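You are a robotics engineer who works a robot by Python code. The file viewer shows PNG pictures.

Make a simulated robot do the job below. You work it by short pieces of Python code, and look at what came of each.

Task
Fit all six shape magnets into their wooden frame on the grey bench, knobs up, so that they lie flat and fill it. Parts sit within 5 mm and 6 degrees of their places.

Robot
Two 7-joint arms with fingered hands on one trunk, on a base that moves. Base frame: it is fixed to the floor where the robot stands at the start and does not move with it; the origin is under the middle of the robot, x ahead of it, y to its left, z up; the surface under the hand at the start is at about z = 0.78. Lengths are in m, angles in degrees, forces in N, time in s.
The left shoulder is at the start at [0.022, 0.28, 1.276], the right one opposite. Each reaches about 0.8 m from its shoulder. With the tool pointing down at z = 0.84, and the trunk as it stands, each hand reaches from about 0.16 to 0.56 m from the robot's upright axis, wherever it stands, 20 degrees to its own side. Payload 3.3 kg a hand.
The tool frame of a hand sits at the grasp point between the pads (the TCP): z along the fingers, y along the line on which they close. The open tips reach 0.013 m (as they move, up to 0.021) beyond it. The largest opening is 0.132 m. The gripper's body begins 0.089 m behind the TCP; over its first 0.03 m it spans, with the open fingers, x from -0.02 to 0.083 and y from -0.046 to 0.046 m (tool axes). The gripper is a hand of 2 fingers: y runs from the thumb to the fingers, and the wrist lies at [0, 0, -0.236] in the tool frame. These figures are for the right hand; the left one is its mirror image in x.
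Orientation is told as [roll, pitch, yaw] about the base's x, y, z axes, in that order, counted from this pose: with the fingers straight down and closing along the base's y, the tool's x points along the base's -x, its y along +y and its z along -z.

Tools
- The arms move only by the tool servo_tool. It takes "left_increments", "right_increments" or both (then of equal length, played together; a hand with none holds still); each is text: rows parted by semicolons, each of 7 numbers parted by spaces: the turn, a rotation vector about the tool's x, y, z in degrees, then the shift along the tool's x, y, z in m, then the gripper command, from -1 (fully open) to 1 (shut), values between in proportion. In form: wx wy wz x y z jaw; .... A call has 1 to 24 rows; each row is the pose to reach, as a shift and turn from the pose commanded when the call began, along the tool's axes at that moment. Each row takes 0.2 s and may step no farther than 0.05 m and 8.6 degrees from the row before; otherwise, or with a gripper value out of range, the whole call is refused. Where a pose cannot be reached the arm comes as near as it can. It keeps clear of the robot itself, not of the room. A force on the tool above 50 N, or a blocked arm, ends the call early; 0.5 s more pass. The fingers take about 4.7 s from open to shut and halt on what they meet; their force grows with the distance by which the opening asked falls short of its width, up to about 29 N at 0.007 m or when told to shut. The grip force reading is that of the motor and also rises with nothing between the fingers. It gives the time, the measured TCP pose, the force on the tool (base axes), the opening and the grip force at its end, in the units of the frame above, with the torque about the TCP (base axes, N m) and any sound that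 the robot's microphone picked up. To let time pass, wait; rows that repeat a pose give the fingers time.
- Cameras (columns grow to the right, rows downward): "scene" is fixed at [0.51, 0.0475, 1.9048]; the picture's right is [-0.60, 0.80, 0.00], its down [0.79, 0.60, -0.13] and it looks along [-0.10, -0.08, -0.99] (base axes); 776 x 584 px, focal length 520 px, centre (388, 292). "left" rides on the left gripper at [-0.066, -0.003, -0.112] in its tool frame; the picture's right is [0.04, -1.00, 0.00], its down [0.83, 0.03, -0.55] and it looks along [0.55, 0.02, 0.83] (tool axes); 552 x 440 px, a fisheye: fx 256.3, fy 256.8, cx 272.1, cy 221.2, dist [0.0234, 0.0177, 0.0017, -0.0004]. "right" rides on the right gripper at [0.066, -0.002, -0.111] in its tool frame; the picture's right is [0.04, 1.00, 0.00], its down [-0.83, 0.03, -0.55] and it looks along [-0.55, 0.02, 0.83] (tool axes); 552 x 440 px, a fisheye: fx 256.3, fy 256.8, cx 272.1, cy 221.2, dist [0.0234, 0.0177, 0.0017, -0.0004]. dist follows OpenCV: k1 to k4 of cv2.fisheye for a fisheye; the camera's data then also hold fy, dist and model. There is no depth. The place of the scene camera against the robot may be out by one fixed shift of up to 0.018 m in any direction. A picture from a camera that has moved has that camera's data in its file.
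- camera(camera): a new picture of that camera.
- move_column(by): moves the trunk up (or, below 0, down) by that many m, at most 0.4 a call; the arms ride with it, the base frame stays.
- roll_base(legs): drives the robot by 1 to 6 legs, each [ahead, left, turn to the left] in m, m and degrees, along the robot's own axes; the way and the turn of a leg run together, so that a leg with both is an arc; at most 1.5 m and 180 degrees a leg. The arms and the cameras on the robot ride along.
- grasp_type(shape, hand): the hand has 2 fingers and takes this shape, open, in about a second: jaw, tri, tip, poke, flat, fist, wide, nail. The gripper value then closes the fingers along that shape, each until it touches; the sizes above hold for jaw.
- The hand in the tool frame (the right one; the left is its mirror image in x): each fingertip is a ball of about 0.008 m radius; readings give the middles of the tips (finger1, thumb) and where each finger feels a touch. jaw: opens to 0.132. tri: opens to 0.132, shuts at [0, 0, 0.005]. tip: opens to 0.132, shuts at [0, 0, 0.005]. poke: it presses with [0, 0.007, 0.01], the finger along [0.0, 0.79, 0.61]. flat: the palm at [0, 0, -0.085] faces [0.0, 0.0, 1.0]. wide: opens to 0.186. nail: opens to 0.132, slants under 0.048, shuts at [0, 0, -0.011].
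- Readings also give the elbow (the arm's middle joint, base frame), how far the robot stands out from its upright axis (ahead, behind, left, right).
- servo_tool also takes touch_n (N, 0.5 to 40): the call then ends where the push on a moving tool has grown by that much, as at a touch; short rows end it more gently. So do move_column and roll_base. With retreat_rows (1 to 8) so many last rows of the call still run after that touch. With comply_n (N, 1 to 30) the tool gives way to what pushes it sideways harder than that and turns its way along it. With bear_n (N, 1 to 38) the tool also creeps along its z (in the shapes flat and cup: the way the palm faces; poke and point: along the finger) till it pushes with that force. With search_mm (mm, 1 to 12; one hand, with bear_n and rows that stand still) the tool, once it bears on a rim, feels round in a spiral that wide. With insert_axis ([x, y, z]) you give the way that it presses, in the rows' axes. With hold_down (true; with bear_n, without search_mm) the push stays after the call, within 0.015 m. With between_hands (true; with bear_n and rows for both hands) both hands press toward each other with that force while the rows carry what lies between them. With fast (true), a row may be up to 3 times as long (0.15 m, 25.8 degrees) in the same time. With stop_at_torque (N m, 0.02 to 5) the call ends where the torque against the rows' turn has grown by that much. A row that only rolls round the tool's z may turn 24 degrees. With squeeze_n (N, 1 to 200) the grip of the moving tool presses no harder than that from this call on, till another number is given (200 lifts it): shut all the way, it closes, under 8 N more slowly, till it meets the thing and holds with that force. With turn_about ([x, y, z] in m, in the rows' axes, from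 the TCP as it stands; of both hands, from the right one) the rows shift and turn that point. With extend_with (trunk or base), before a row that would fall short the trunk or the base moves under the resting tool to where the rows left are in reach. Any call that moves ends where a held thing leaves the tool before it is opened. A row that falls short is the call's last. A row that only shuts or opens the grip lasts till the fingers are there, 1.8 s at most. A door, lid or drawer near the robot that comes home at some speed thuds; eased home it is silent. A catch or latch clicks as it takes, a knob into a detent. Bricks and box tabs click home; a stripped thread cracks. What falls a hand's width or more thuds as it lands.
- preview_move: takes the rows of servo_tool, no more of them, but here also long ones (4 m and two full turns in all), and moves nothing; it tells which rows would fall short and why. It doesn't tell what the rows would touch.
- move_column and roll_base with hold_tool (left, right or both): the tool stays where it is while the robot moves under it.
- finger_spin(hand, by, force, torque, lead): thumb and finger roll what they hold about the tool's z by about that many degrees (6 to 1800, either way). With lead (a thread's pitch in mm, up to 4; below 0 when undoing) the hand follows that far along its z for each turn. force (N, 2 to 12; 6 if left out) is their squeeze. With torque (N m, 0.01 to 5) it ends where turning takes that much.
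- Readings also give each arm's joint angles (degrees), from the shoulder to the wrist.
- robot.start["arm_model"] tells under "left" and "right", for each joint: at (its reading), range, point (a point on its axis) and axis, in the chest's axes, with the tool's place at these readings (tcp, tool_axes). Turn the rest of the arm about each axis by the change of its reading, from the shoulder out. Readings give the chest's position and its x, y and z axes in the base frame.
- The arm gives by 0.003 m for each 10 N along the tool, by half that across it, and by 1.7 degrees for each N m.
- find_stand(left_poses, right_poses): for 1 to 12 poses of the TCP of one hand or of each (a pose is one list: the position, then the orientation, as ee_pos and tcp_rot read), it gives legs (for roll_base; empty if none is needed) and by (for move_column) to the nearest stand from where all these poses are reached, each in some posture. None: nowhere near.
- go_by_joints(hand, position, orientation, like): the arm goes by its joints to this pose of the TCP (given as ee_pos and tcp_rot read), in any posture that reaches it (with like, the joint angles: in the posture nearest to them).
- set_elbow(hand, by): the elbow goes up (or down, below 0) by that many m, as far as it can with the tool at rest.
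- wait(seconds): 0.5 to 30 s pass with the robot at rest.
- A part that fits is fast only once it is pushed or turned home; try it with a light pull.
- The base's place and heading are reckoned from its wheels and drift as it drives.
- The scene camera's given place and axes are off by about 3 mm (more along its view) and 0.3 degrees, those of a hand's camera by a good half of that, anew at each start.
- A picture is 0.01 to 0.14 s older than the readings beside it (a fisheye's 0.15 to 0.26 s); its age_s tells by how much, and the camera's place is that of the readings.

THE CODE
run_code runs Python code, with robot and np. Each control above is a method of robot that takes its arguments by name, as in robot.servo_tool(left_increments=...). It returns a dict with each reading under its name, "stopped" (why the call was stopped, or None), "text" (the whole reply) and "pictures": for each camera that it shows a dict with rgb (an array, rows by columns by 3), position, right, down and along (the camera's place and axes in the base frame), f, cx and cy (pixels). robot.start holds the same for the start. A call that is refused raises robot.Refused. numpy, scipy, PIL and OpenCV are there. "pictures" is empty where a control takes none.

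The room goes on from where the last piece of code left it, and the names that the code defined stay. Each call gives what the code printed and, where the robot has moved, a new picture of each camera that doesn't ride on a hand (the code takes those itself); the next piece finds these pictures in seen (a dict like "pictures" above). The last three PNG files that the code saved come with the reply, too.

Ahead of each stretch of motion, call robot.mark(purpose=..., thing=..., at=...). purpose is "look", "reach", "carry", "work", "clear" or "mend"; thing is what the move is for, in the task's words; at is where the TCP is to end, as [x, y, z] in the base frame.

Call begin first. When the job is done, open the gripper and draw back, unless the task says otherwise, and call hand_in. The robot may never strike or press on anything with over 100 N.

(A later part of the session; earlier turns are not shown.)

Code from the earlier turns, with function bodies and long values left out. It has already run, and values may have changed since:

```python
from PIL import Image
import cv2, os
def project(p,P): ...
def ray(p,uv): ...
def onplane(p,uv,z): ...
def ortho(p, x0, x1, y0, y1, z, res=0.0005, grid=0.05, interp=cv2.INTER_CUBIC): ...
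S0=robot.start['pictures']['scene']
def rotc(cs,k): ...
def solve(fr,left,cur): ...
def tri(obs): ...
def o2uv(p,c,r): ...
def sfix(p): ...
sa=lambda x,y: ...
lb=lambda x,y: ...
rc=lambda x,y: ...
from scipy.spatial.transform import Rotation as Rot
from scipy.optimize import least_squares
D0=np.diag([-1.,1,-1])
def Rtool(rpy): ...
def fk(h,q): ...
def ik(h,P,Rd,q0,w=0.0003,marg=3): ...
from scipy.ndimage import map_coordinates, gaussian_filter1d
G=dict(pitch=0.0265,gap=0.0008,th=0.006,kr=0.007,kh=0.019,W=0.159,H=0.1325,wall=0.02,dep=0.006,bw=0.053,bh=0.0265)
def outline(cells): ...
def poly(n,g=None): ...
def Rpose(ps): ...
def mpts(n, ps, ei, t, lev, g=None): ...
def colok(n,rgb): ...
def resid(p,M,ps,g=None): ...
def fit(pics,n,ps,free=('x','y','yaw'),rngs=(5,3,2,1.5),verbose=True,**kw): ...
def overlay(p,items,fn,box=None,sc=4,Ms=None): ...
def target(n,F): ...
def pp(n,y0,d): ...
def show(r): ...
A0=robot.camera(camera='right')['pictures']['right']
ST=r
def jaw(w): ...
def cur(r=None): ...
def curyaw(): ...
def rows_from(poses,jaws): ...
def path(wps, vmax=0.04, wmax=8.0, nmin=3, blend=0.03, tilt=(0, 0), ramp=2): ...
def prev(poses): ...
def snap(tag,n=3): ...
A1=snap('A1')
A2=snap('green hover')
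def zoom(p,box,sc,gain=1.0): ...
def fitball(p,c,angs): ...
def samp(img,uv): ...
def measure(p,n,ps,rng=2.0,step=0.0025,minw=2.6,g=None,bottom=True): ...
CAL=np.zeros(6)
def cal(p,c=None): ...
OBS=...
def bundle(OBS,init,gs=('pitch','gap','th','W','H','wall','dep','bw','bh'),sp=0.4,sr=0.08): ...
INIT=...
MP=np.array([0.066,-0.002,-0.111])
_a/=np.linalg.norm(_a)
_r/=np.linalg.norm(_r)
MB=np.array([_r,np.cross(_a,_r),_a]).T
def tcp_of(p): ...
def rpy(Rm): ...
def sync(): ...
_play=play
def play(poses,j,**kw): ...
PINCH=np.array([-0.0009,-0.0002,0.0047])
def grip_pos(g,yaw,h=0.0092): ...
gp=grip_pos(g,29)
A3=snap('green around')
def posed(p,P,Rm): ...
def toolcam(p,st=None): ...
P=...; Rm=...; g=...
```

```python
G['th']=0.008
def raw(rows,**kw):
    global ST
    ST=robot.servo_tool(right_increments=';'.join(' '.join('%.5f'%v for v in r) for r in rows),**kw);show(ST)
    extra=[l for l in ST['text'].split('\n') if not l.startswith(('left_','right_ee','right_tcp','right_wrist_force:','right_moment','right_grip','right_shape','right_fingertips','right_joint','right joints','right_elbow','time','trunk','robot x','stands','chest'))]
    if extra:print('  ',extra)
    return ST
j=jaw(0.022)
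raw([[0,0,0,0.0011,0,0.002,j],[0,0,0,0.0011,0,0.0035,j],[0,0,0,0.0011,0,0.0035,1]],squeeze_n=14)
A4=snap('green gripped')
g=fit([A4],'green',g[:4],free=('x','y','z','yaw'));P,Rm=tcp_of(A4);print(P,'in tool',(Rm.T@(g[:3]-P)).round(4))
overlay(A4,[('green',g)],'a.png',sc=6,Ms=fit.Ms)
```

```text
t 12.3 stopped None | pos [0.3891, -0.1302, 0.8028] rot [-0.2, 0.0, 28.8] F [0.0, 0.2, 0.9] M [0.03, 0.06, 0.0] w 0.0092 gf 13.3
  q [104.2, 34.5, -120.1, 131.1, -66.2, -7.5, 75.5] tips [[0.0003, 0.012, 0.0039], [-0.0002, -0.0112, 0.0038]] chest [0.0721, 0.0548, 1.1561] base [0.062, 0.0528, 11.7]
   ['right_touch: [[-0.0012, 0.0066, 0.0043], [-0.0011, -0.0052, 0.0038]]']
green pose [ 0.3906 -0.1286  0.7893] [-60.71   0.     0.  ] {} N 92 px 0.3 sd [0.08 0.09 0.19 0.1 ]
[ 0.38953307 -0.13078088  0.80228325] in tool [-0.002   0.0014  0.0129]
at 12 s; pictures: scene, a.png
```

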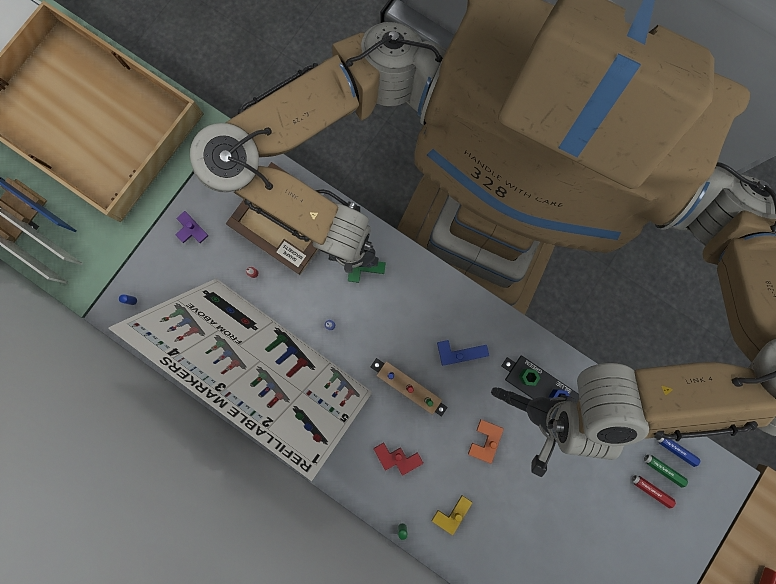

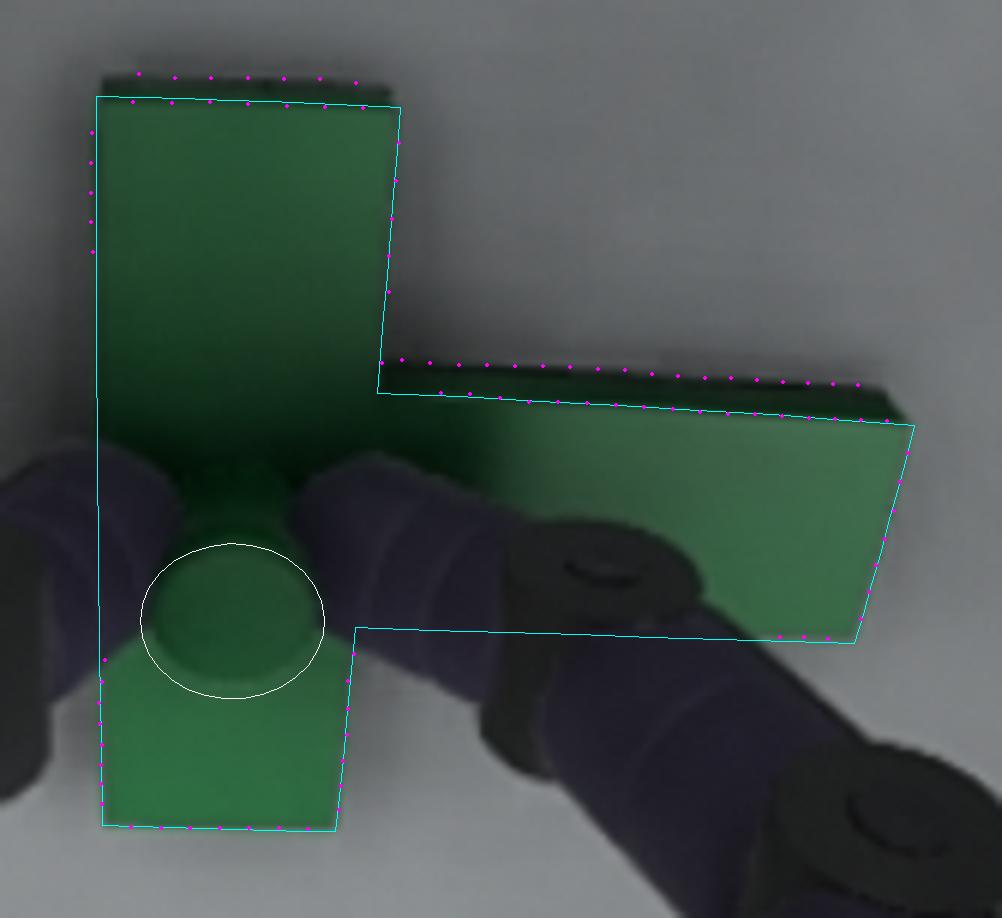

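```python
sync()
FR=np.array([0.402,-0.314,0.801,2.4,0,0]);T=target('green',FR);print(T)
robot.mark(purpose='carry',thing='green shape magnet',at=[float(T[0]),float(T[1]),0.815])
p0=np.array(ST['right_ee_pos']);y0=curyaw();y1=y0+T[3]-g[3]
ps=path([(p0[0],p0[1],0.852,y0),(T[0]-0.002,T[1]-0.001,0.852,y1),(T[0]-0.002,T[1]-0.001,0.833,y1)],vmax=0.028);prev(ps)
play(ps,1)
A5=snap('green over')
P,Rm=tcp_of(A5);g0=np.r_[P+Rm@np.array([-0.002,0.0014,0.0129]),T[3]]
g=fit([A5],'green',g0,free=('x','y','z','yaw','tx','ty'));M1=fit.Ms;print('in tool',(Rm.T@(g[:3]-P)).round(4))
f=fit([A5],'frame',FR,free=('x','y','z','yaw'))
overlay(A5,[('green',g),('frame',f)],'a.png',sc=4,Ms=M1+fit.Ms)
Image.fromarray(A5['rgb']).resize((1104,880),Image.BICUBIC).save('b.png')
```

```text
tcp by camera [ 0.3895 -0.1308  0.8023] [-0.23  0.01 28.86]
[  0.42723717  -0.30003092   0.801      -87.6          0.           0.        ]
11 rows: every row is in reach
right fingertips at the last pose, as now bent (base frame): [[0.424, -0.288, 0.828], [0.425, -0.311, 0.828]]
t 15.3 stopped None | pos [0.4251, -0.3009, 0.8328] rot [0.1, 0.3, 2.1] F [0.4, 0.4, 0.5] M [-0.01, -0.04, 0.0] w 0.0092 gf 14.1
  q [118.4, 71.4, -127.0, 124.4, -75.6, 0.1, 60.2] tips [[0.0003, 0.012, 0.0039], [-0.0002, -0.0112, 0.0038]] chest [0.0726, 0.0544, 1.1568] base [0.062, 0.0528, 11.7]
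   ['right_touch: [[-0.0007, 0.0074, 0.0048], [-0.0006, -0.0049, 0.0044]]', "right joints allow a turn about the tool's z of: [110.0, -230.0]"]
  tcp by camera [ 0.4246 -0.3     0.833 ] [0.16 0.38 2.09]
green pose [ 0.4268 -0.2985  0.8213] [-87.61  -1.25   1.03] {} N 91 px 0.27 sd [0.13 0.04 0.3  0.09 0.26 0.27]
in tool [-0.0023  0.0014  0.0116]
frame pose [ 0.4015 -0.3129  0.8019] [2.29 0.   0.  ] {} N 354 px 0.17 sd [0.03 0.01 0.02 0.01]
at 15 s; pictures: scene, a.png, b.png
```

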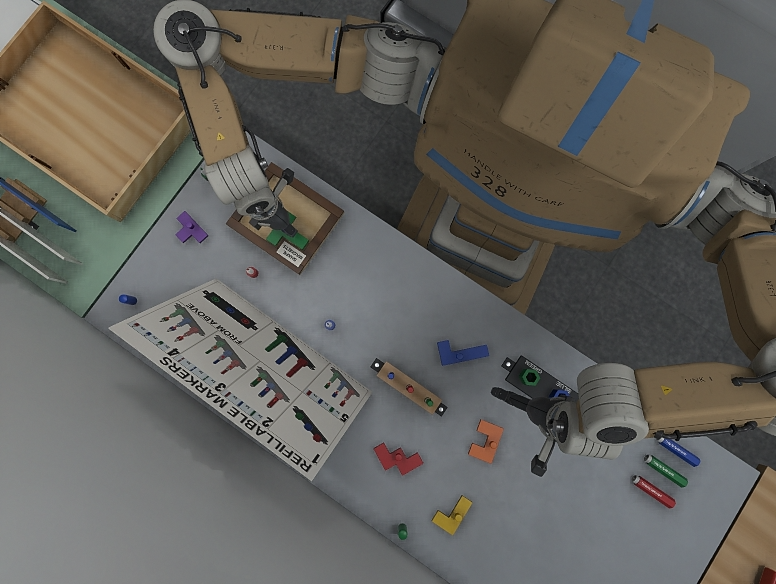

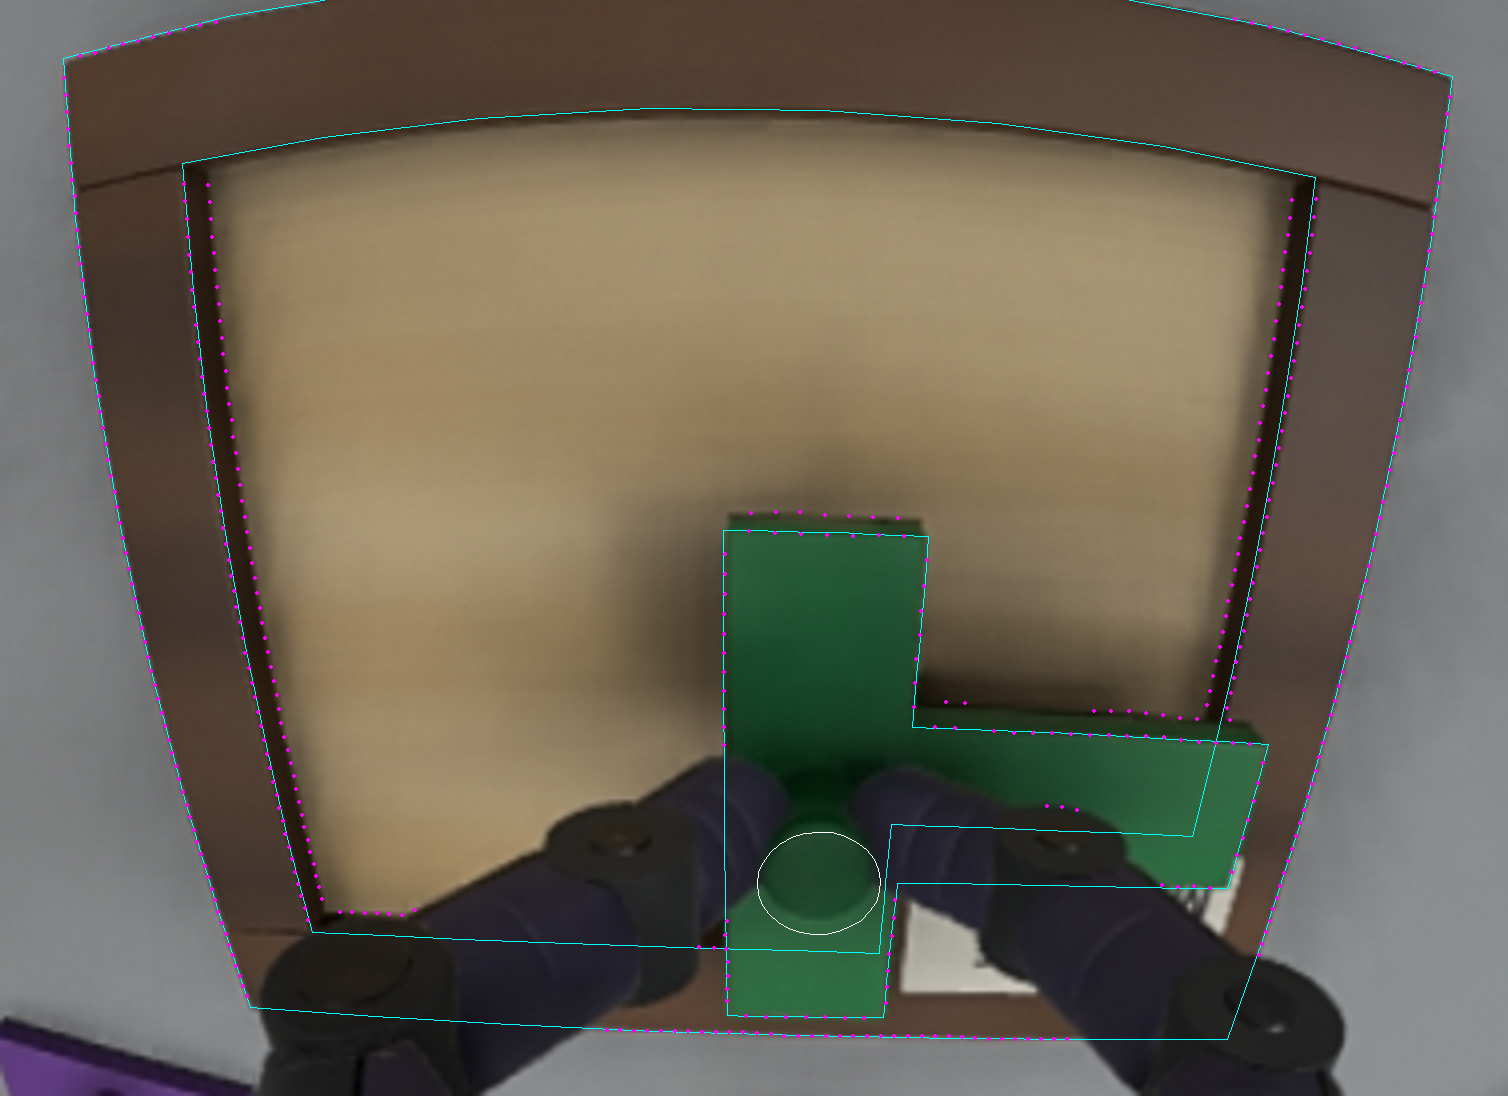

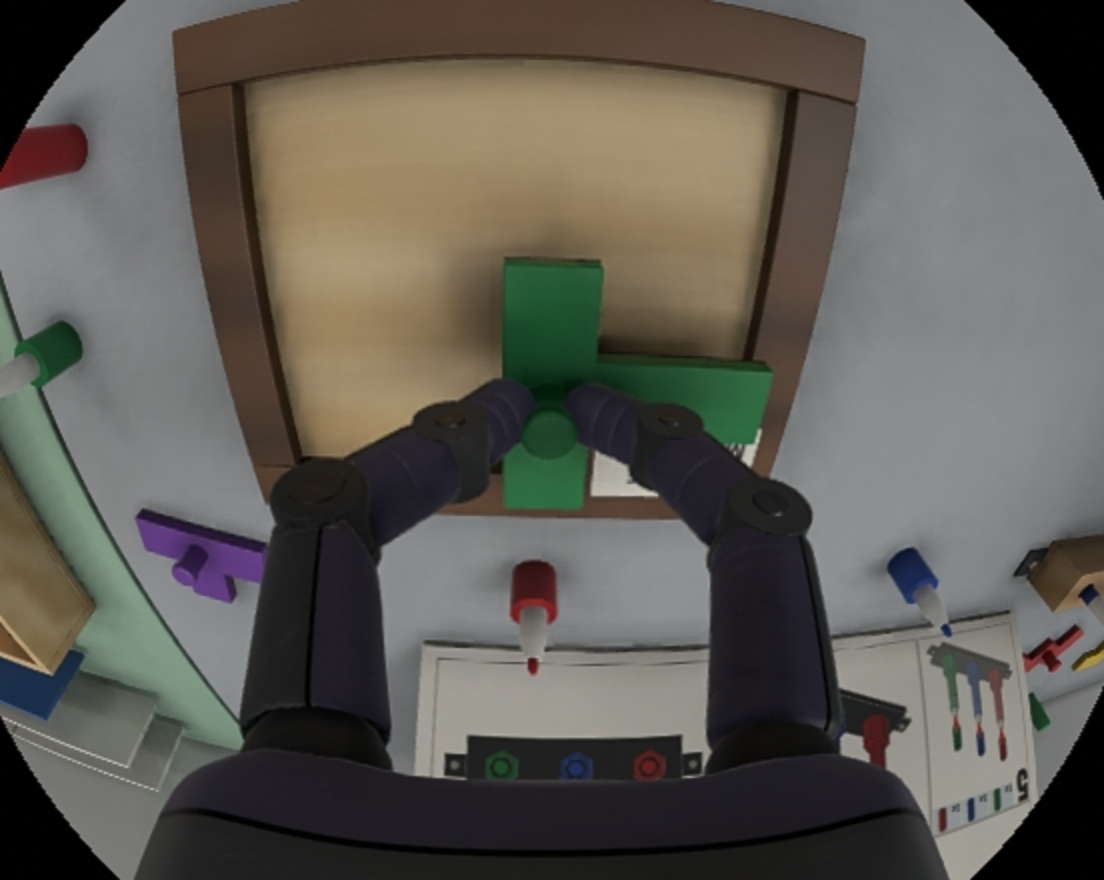

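```python
f2=fit([A5],'frame',f,free=('x','y','z','yaw','tx','ty','H','wall','dep'),rngs=(2,1.5))
def rel(n,g,f):
    T=target(n,f);d=Rpose(f).T@(g[:3]-T[:3]);a=(g[3]-T[3]+180)%360-180
    print('  %s off its place (frame axes, mm):'%n,(d*1e3).round(2),'yaw %.2f'%a,'tilt',(g[4:]-f[4:]).round(2));return d,a
d,a=rel('green',g,f)
p0=np.array(ST['right_ee_pos']);y0=curyaw()
dxy=Rpose(f)@np.array([-0.0015-d[0],-0.0015-d[1],0])
zt=p0[2]-d[2]+0.0012-0.001
print(zt)
ps=path([(p0[0]+dxy[0],p0[1]+dxy[1],p0[2]-0.006,y0-a),(p0[0]+dxy[0],p0[1]+dxy[1],zt,y0-a)],vmax=0.004,blend=0.002,tilt=None,ramp=1)
play(ps,1,touch_n=2.5)
def look(n,tag,others=(),free=('x','y','z','yaw','tx','ty'),sc=4):
    global g,f,INH
    p=snap(tag);P,Rm=tcp_of(p)
    f=fit([p],'frame',FR,free=('x','y','z','yaw'),verbose=False,rngs=(5,3))
    f=fit([p],'frame',f,free=('x','y','z','yaw','tx','ty'),rngs=(3,2,1.5));Ms=list(fit.Ms);it=[('frame',f)]
    if n:
        g0=np.r_[P+Rm@INH[:3],rpy(Rm)[2]+INH[3]]
        g=fit([p],n,g0,free=free,rngs=(4,3,2,1.5));Ms+=fit.Ms;it.append((n,g))
        print('  in tool',(Rm.T@(g[:3]-P)).round(4),round(g[3]-rpy(Rm)[2],2));look.d=rel(n,g,f)
    look.o={}
    for o in others:
        t=target(o,f);t[2]=(Rpose(f)@(Rpose(np.r_[f[:4],0,0]).T@(t[:3]-f[:3])))[2]+f[2]+DZ;t[4:]=f[4:]
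        q=fit([p],o,t,free=('x','y','yaw'),rngs=(4,3,2,1.5),bottom=False);Ms+=fit.Ms;it.append((o,q));look.o[o]=rel(o,q,f)
    overlay(p,it,'a.png',sc=sc,Ms=Ms);return p
DZ=0.001
INH=np.array([-0.0023,0.0014,0.012,g[3]-y0])
A6=look('green','green down')
```

```text
frame pose [ 0.4012 -0.3128  0.8025] [ 2.35 -0.01 -0.1 ] {'H': np.float64(0.12962), 'wall': np.float64(0.01921), 'dep': np.float64(0.00725)} N 354 px 0.15 sd [0.03 0.03 0.03 0.01 0.03 0.02 0.05 0.03 0.04]
  green off its place (frame axes, mm): [ 0.06  0.45 19.43] yaw 0.10 tilt [-1.25  1.03]
0.813746911027057
t 16.8 stopped None | pos [0.4248, -0.3022, 0.8138] rot [0.1, 0.3, 2.1] F [0.7, 0.6, -0.6] M [0.0, 0.05, -0.02] w 0.0092 gf 14.0
  q [114.8, 71.3, -127.9, 123.0, -72.5, -2.6, 58.7] tips [[0.0003, 0.012, 0.0039], [-0.0002, -0.0112, 0.0038]] chest [0.0727, 0.0543, 1.1568] base [0.062, 0.0528, 11.7]
   ['right_touch: [[-0.0012, 0.007, 0.0034], [-0.0013, -0.0045, 0.0043]]', "right joints allow a turn about the tool's z of: [110.0, -230.0]"]
  tcp by camera [ 0.4246 -0.3029  0.8148] [0.12 0.39 2.08]
frame pose [ 0.4022 -0.315   0.8009] [ 2.26 -0.08  0.02] {} N 366 px 0.18 sd [0.04 0.04 0.02 0.02 0.04 0.02]
green pose [ 0.4268 -0.3013  0.8028] [-87.6   -1.05   1.06] {} N 94 px 0.27 sd [0.12 0.05 0.28 0.09 0.23 0.25]
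  in tool [-0.0023  0.0015  0.012 ] -89.68
  green off its place (frame axes, mm): [-0.67 -0.16  1.88] yaw 0.14 tilt [-0.97  1.04]
at 17 s; pictures: scene, a.png
```

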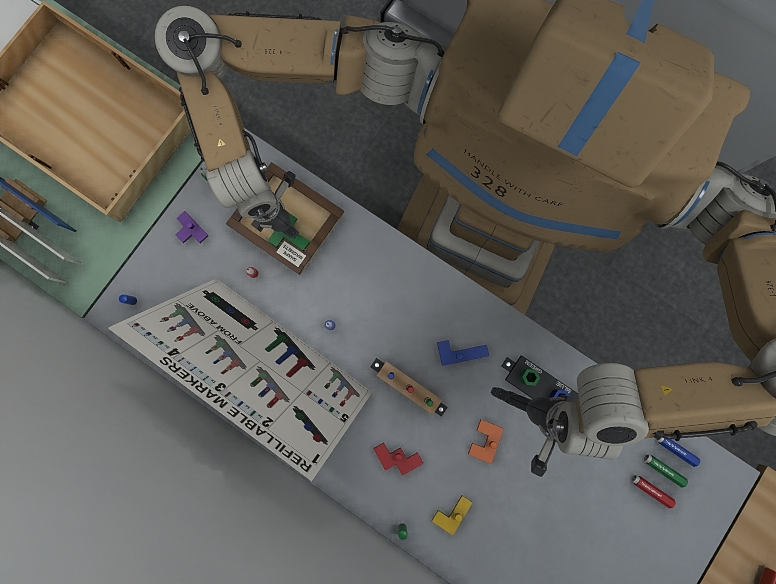

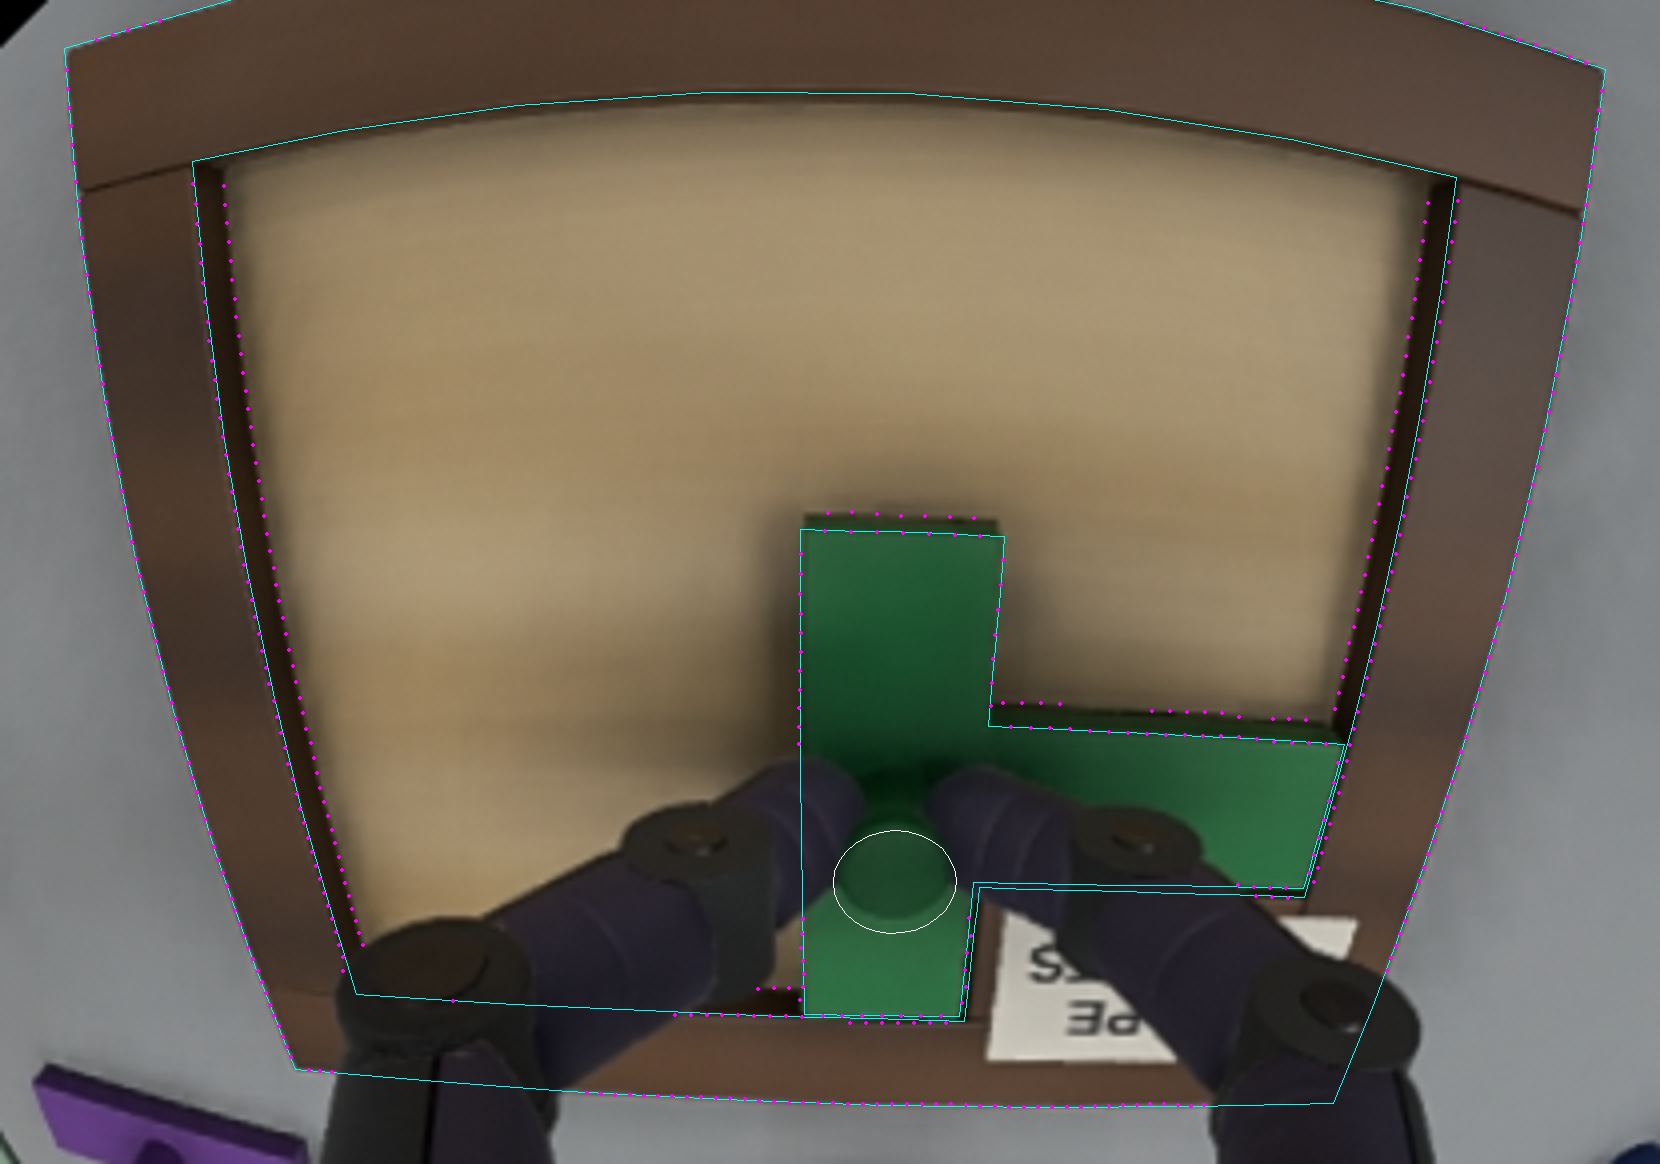

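```python
G.update(W=0.1560,H=0.1302,wall=0.0193,dep=0.0073,bw=0.0516,bh=0.0258,kh=0.0165,kr=0.007)
def nudge(steps,j=1,**kw):
    # steps: cumulative (dx,dy,dz) mm in frame axes, dyaw deg
    P,Rm=cur();Rf=Rot.from_euler('z',f[3],degrees=True).as_matrix()
    raw([[0,0,-s[3],*(Rm.T@Rf@np.array(s[:3])*1e-3),j] for s in steps],**kw);sync()
nudge([(1.3,0.8,-0.5,-0.1),(1.3,0.8,-2.2,-0.1)],touch_n=3)
A7=look('green','green seated')
```

```text
t 17.9 stopped stopped in row 2 (right hand): the force on the tool changed by as much as was asked; the commanded pose now lies on the row's line, as far along as the tool got | pos [0.4256, -0.3022, 0.8142] rot [0.1, 0.3, 2.1] F [-0.6, 0.7, -0.6] M [0.03, 0.0, -0.04] w 0.0099 gf 14.0
  q [114.5, 71.1, -127.8, 122.6, -72.2, -2.7, 58.6] tips [[0.0003, 0.012, 0.0039], [-0.0002, -0.0112, 0.0038]] chest [0.0726, 0.0544, 1.1567] base [0.062, 0.0528, 11.7]
   ['right_touch: [[-0.0007, 0.0072, 0.0043], [-0.0006, -0.0051, 0.004]]', "stopped in row 2 (right hand): the force on the tool changed by as much as was asked; the commanded pose now lies on the row's line, as far along as the tool got"]
  tcp by camera [ 0.4264 -0.3015  0.8126] [0.18 0.25 2.1 ]
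frame pose [ 0.4026 -0.3126  0.8011] [ 2.33 -0.07 -0.2 ] {} N 482 px 0.19 sd [0.02 0.04 0.01 0.01 0.03 0.02]
green pose [ 0.4285 -0.3     0.8009] [-87.43  -0.09   0.91] {} N 91 px 0.34 sd [0.14 0.07 0.4  0.14 0.42 0.42]
  in tool [-0.0022  0.0013  0.0117] -89.54
  green off its place (frame axes, mm): [ 0.59 -1.34 -0.17] yaw 0.23 tilt [-0.02  1.1 ]
at 18 s; pictures: scene, a.png
```

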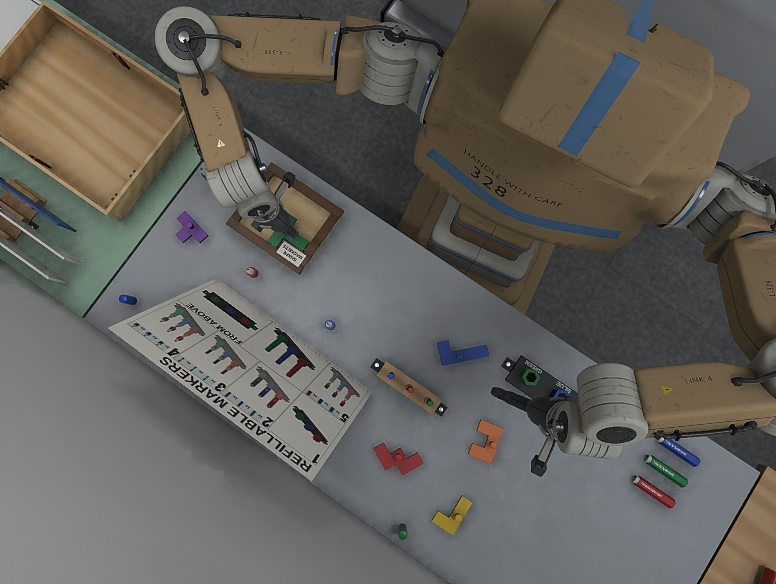

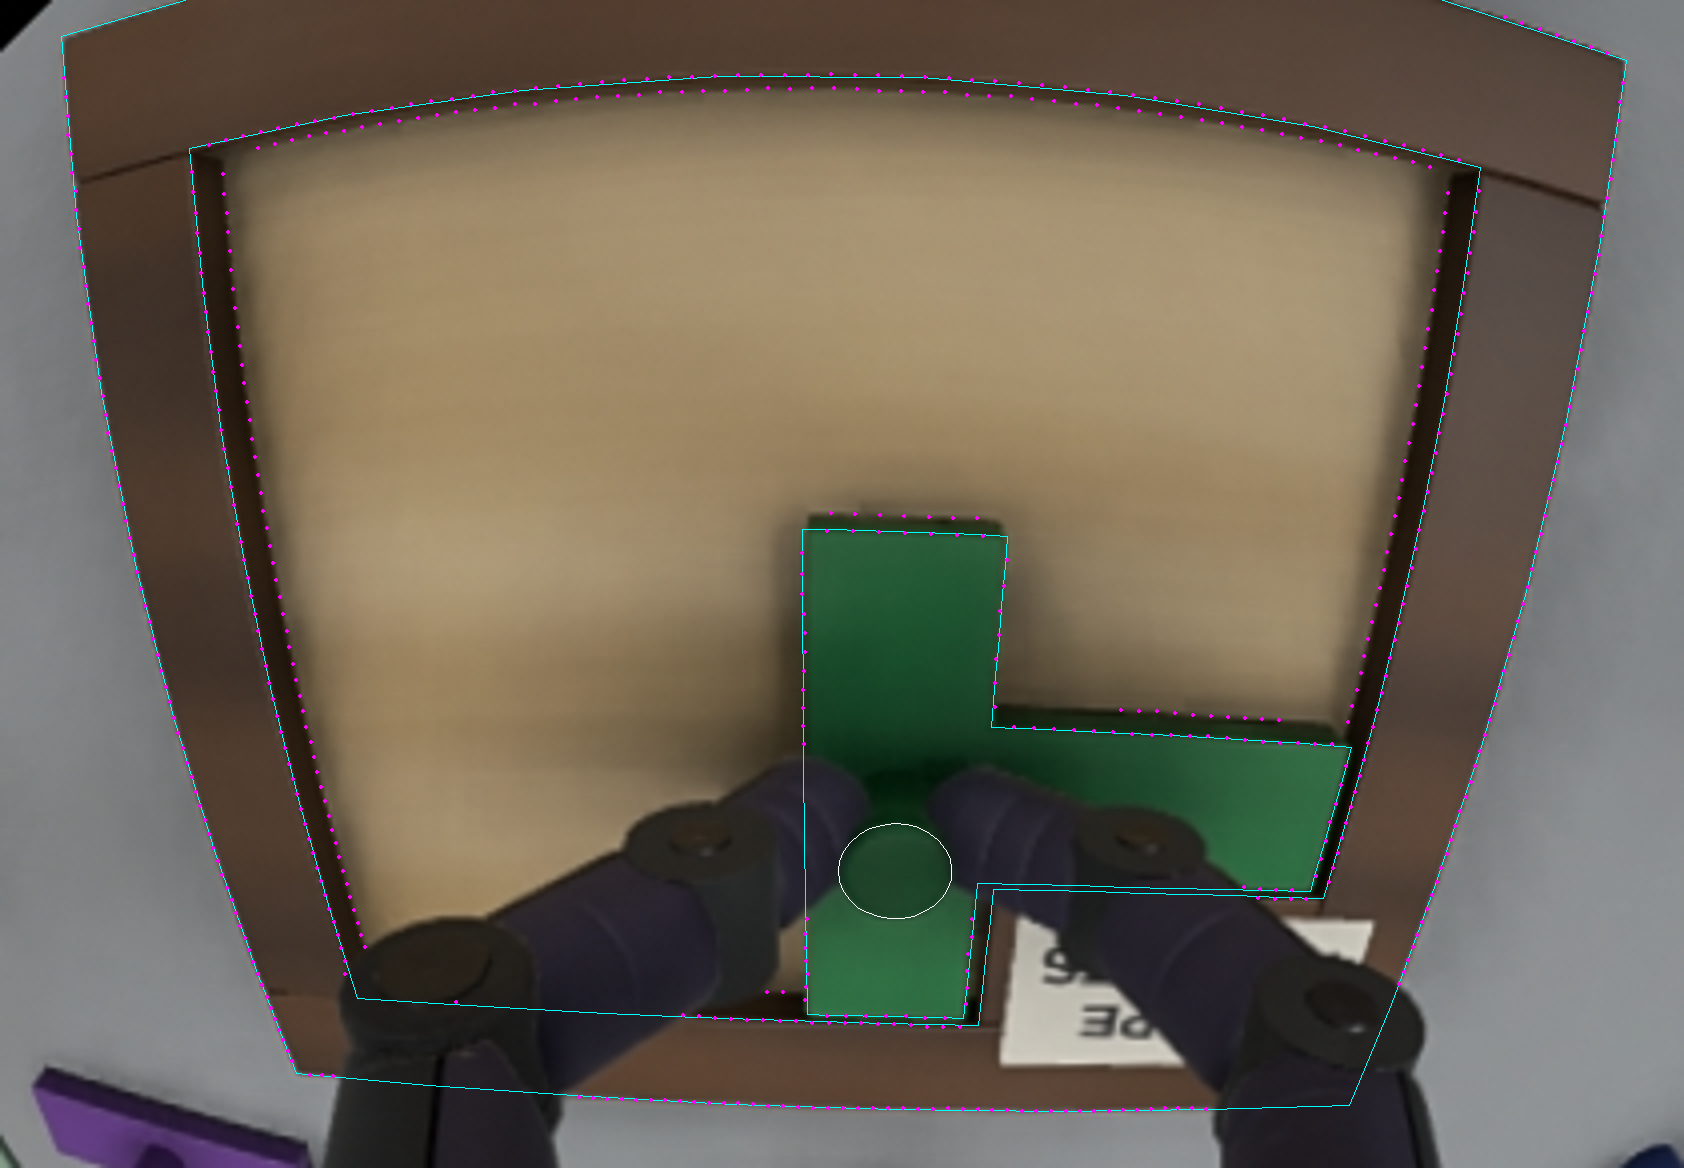

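```python
for p in (A5,A6,A7):
    ff=fit([p],'frame',f,free=('x','y','z','yaw','tx','ty'),verbose=False)
    pu=fit([p],'purple',[0.539,-0.467,ff[2]-0.0117,-9,ff[4],ff[5]],verbose=False)
    print(p['tag'],ff.round(4),(pu-ff)[:4].round(4),p['st']['right_joint angles'],p['st']['chest axes'])
def shift(a,b,box):
    A=cv2.cvtColor(a['rgb'],cv2.COLOR_RGB2GRAY).astype(np.float32)[box[1]:box[3],box[0]:box[2]];B=cv2.cvtColor(b['rgb'],cv2.COLOR_RGB2GRAY).astype(np.float32)[box[1]:box[3],box[0]:box[2]]
    W=np.eye(2,3,dtype=np.float32);_,W=cv2.findTransformECC(A,B,W,cv2.MOTION_TRANSLATION);return W[:,2].round(2)
Image.fromarray(np.concatenate([A6['rgb'],A7['rgb'],np.clip(128+2*(A7['rgb'].astype(int)-A6['rgb']),0,255).astype(np.uint8)],1)).save('a.png')
print(shift(A6,A7,(245,280,290,365)),shift(A6,A7,(300,255,380,290)))
print(shift(S0,seen['scene'],(290,255,312,280)),shift(S0,seen['scene'],(170,205,215,250)))
```

```text
green over [ 0.4014 -0.3127  0.802   2.3297 -0.0509 -0.0701] [  0.1375  -0.1537  -0.0117 -11.5668] [118.4, 71.4, -127.0, 124.4, -75.6, 0.1, 60.2] [[0.9777, 0.2059, -0.0407], [-0.206, 0.9786, 0.0014], [0.0401, 0.007, 0.9992]]
green down [ 0.402  -0.315   0.8009  2.2933 -0.1143 -0.0756] [  0.1374  -0.154   -0.0117 -11.4196] [114.8, 71.3, -127.9, 123.0, -72.5, -2.6, 58.7] [[0.9777, 0.2059, -0.0407], [-0.206, 0.9785, 0.0014], [0.0402, 0.007, 0.9992]]
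green seated [ 0.4026 -0.3126  0.8011  2.3334 -0.0722 -0.1951] [  0.1379  -0.1542  -0.0117 -11.43  ] [114.5, 71.1, -127.8, 122.6, -72.2, -2.7, 58.6] [[0.9777, 0.2059, -0.0407], [-0.206, 0.9785, 0.0014], [0.0401, 0.007, 0.9992]]
[1.31 1.34] [0.64 0.98]
[-0.03 -0.1 ] [-0.01 -0.06]
at 18 s; pictures: a.png
```

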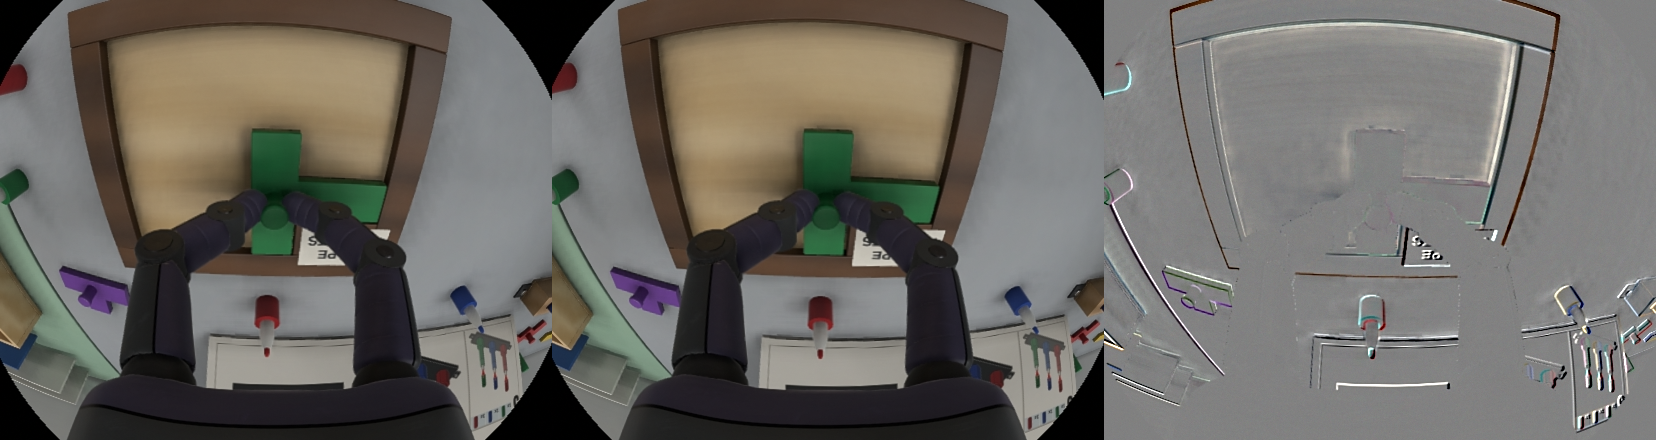

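```python
nudge([(0.2,1.3,0.2,0),(0.4,2.6,0.2,0)])
A8=look('green','green slid')
```

```text
t 18.3 stopped None | pos [0.4259, -0.2995, 0.8128] rot [0.1, 0.3, 2.0] F [0.6, -3.2, 2.3] M [-0.03, 0.0, 0.04] w 0.0099 gf 14.1
  q [114.2, 70.5, -127.7, 122.7, -72.1, -2.8, 59.2] tips [[0.0007, 0.0115, 0.0045], [-0.0002, -0.0112, 0.0038]] chest [0.0725, 0.0544, 1.1568] base [0.062, 0.0528, 11.7]
   ['right_touch: [[-0.0011, 0.008, 0.0036], [-0.0013, -0.006, 0.004]]']
  tcp by camera [ 0.4255 -0.3008  0.8143] [0.07 0.31 1.97]
frame pose [ 0.4013 -0.313   0.8026] [ 2.19 -0.19 -0.12] {} N 482 px 0.17 sd [0.02 0.03 0.01 0.01 0.03 0.02]
green pose [ 0.4276 -0.2993  0.8028] [-87.51  -0.69   1.44] {} N 88 px 0.26 sd [0.12 0.04 0.32 0.08 0.29 0.28]
  in tool [-0.0022  0.0014  0.0115] -89.48
  green off its place (frame axes, mm): [ 0.95 -0.19  0.15] yaw 0.30 tilt [-0.5   1.56]
at 18 s; pictures: scene, a.png
```

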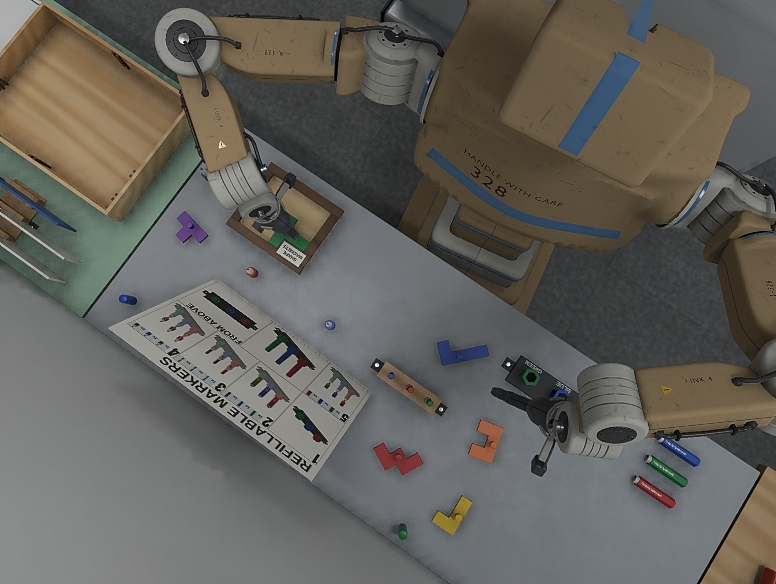

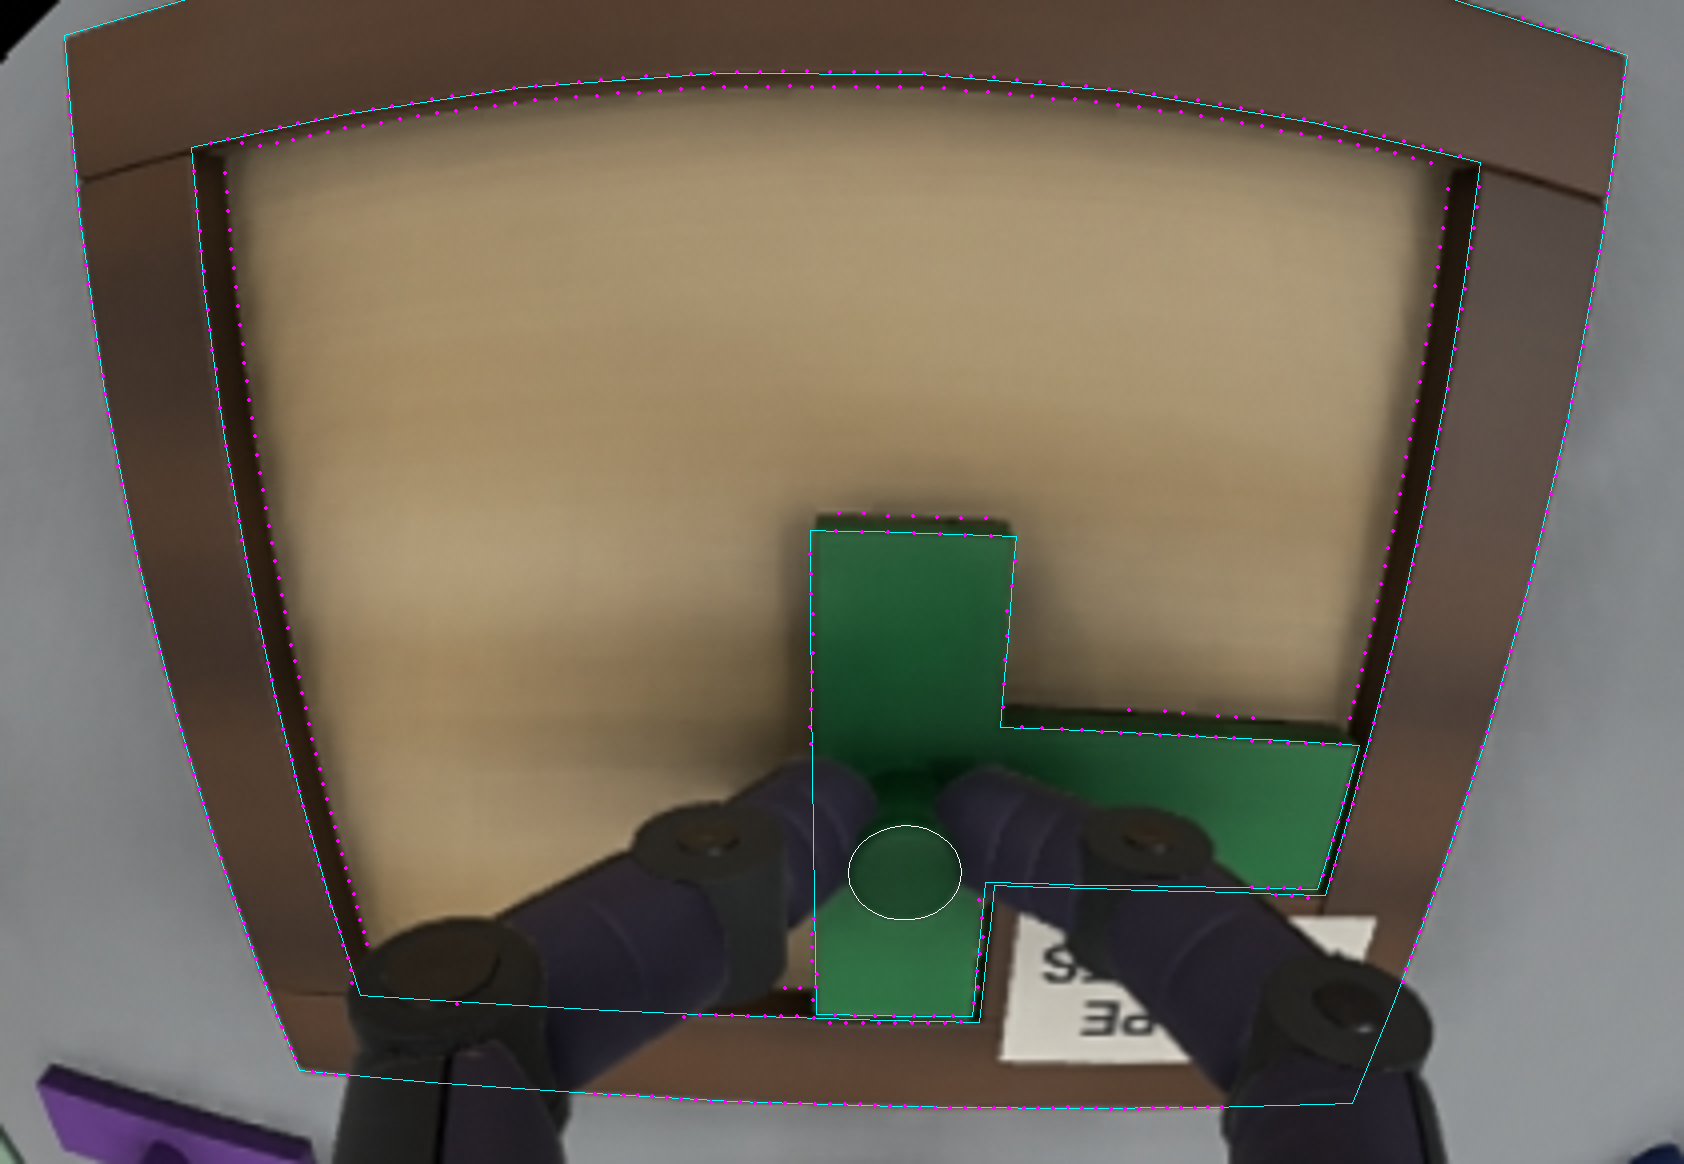

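```python
nudge([(0.0,0.7,0.3,0),(0.0,1.4,0.3,0)])
A9=look('green','green snug')
zoom(A9,(235,115,405,275),7,1.6).save('b.png')
```

```text
t 18.9 stopped None | pos [0.4262, -0.2972, 0.8121] rot [0.1, 0.3, 2.0] F [0.1, -3.2, 0.0] M [-0.03, 0.0, -0.02] w 0.0099 gf 14.3
  q [114.1, 70.1, -127.5, 122.9, -72.0, -2.7, 59.8] tips [[0.0007, 0.0115, 0.0045], [-0.0002, -0.0112, 0.0038]] chest [0.0726, 0.054, 1.1567] base [0.062, 0.0528, 11.7]
   ['right_touch: [[-0.0008, 0.0059, 0.0038], [-0.0003, -0.0054, 0.0039]]']
  tcp by camera [ 0.4264 -0.2976  0.8137] [-0.01  0.28  2.08]
frame pose [ 0.4024 -0.3112  0.8022] [ 2.38 -0.23 -0.19] {} N 478 px 0.2 sd [0.02 0.04 0.02 0.01 0.04 0.02]
green pose [ 0.4285 -0.2964  0.8023] [-87.64  -0.84   1.36] {} N 92 px 0.25 sd [0.1  0.05 0.27 0.07 0.22 0.25]
  in tool [-0.0022  0.001   0.0114] -89.72
  green off its place (frame axes, mm): [0.93 0.79 0.07] yaw -0.02 tilt [-0.61  1.55]
at 19 s; pictures: scene, a.png, b.png
```

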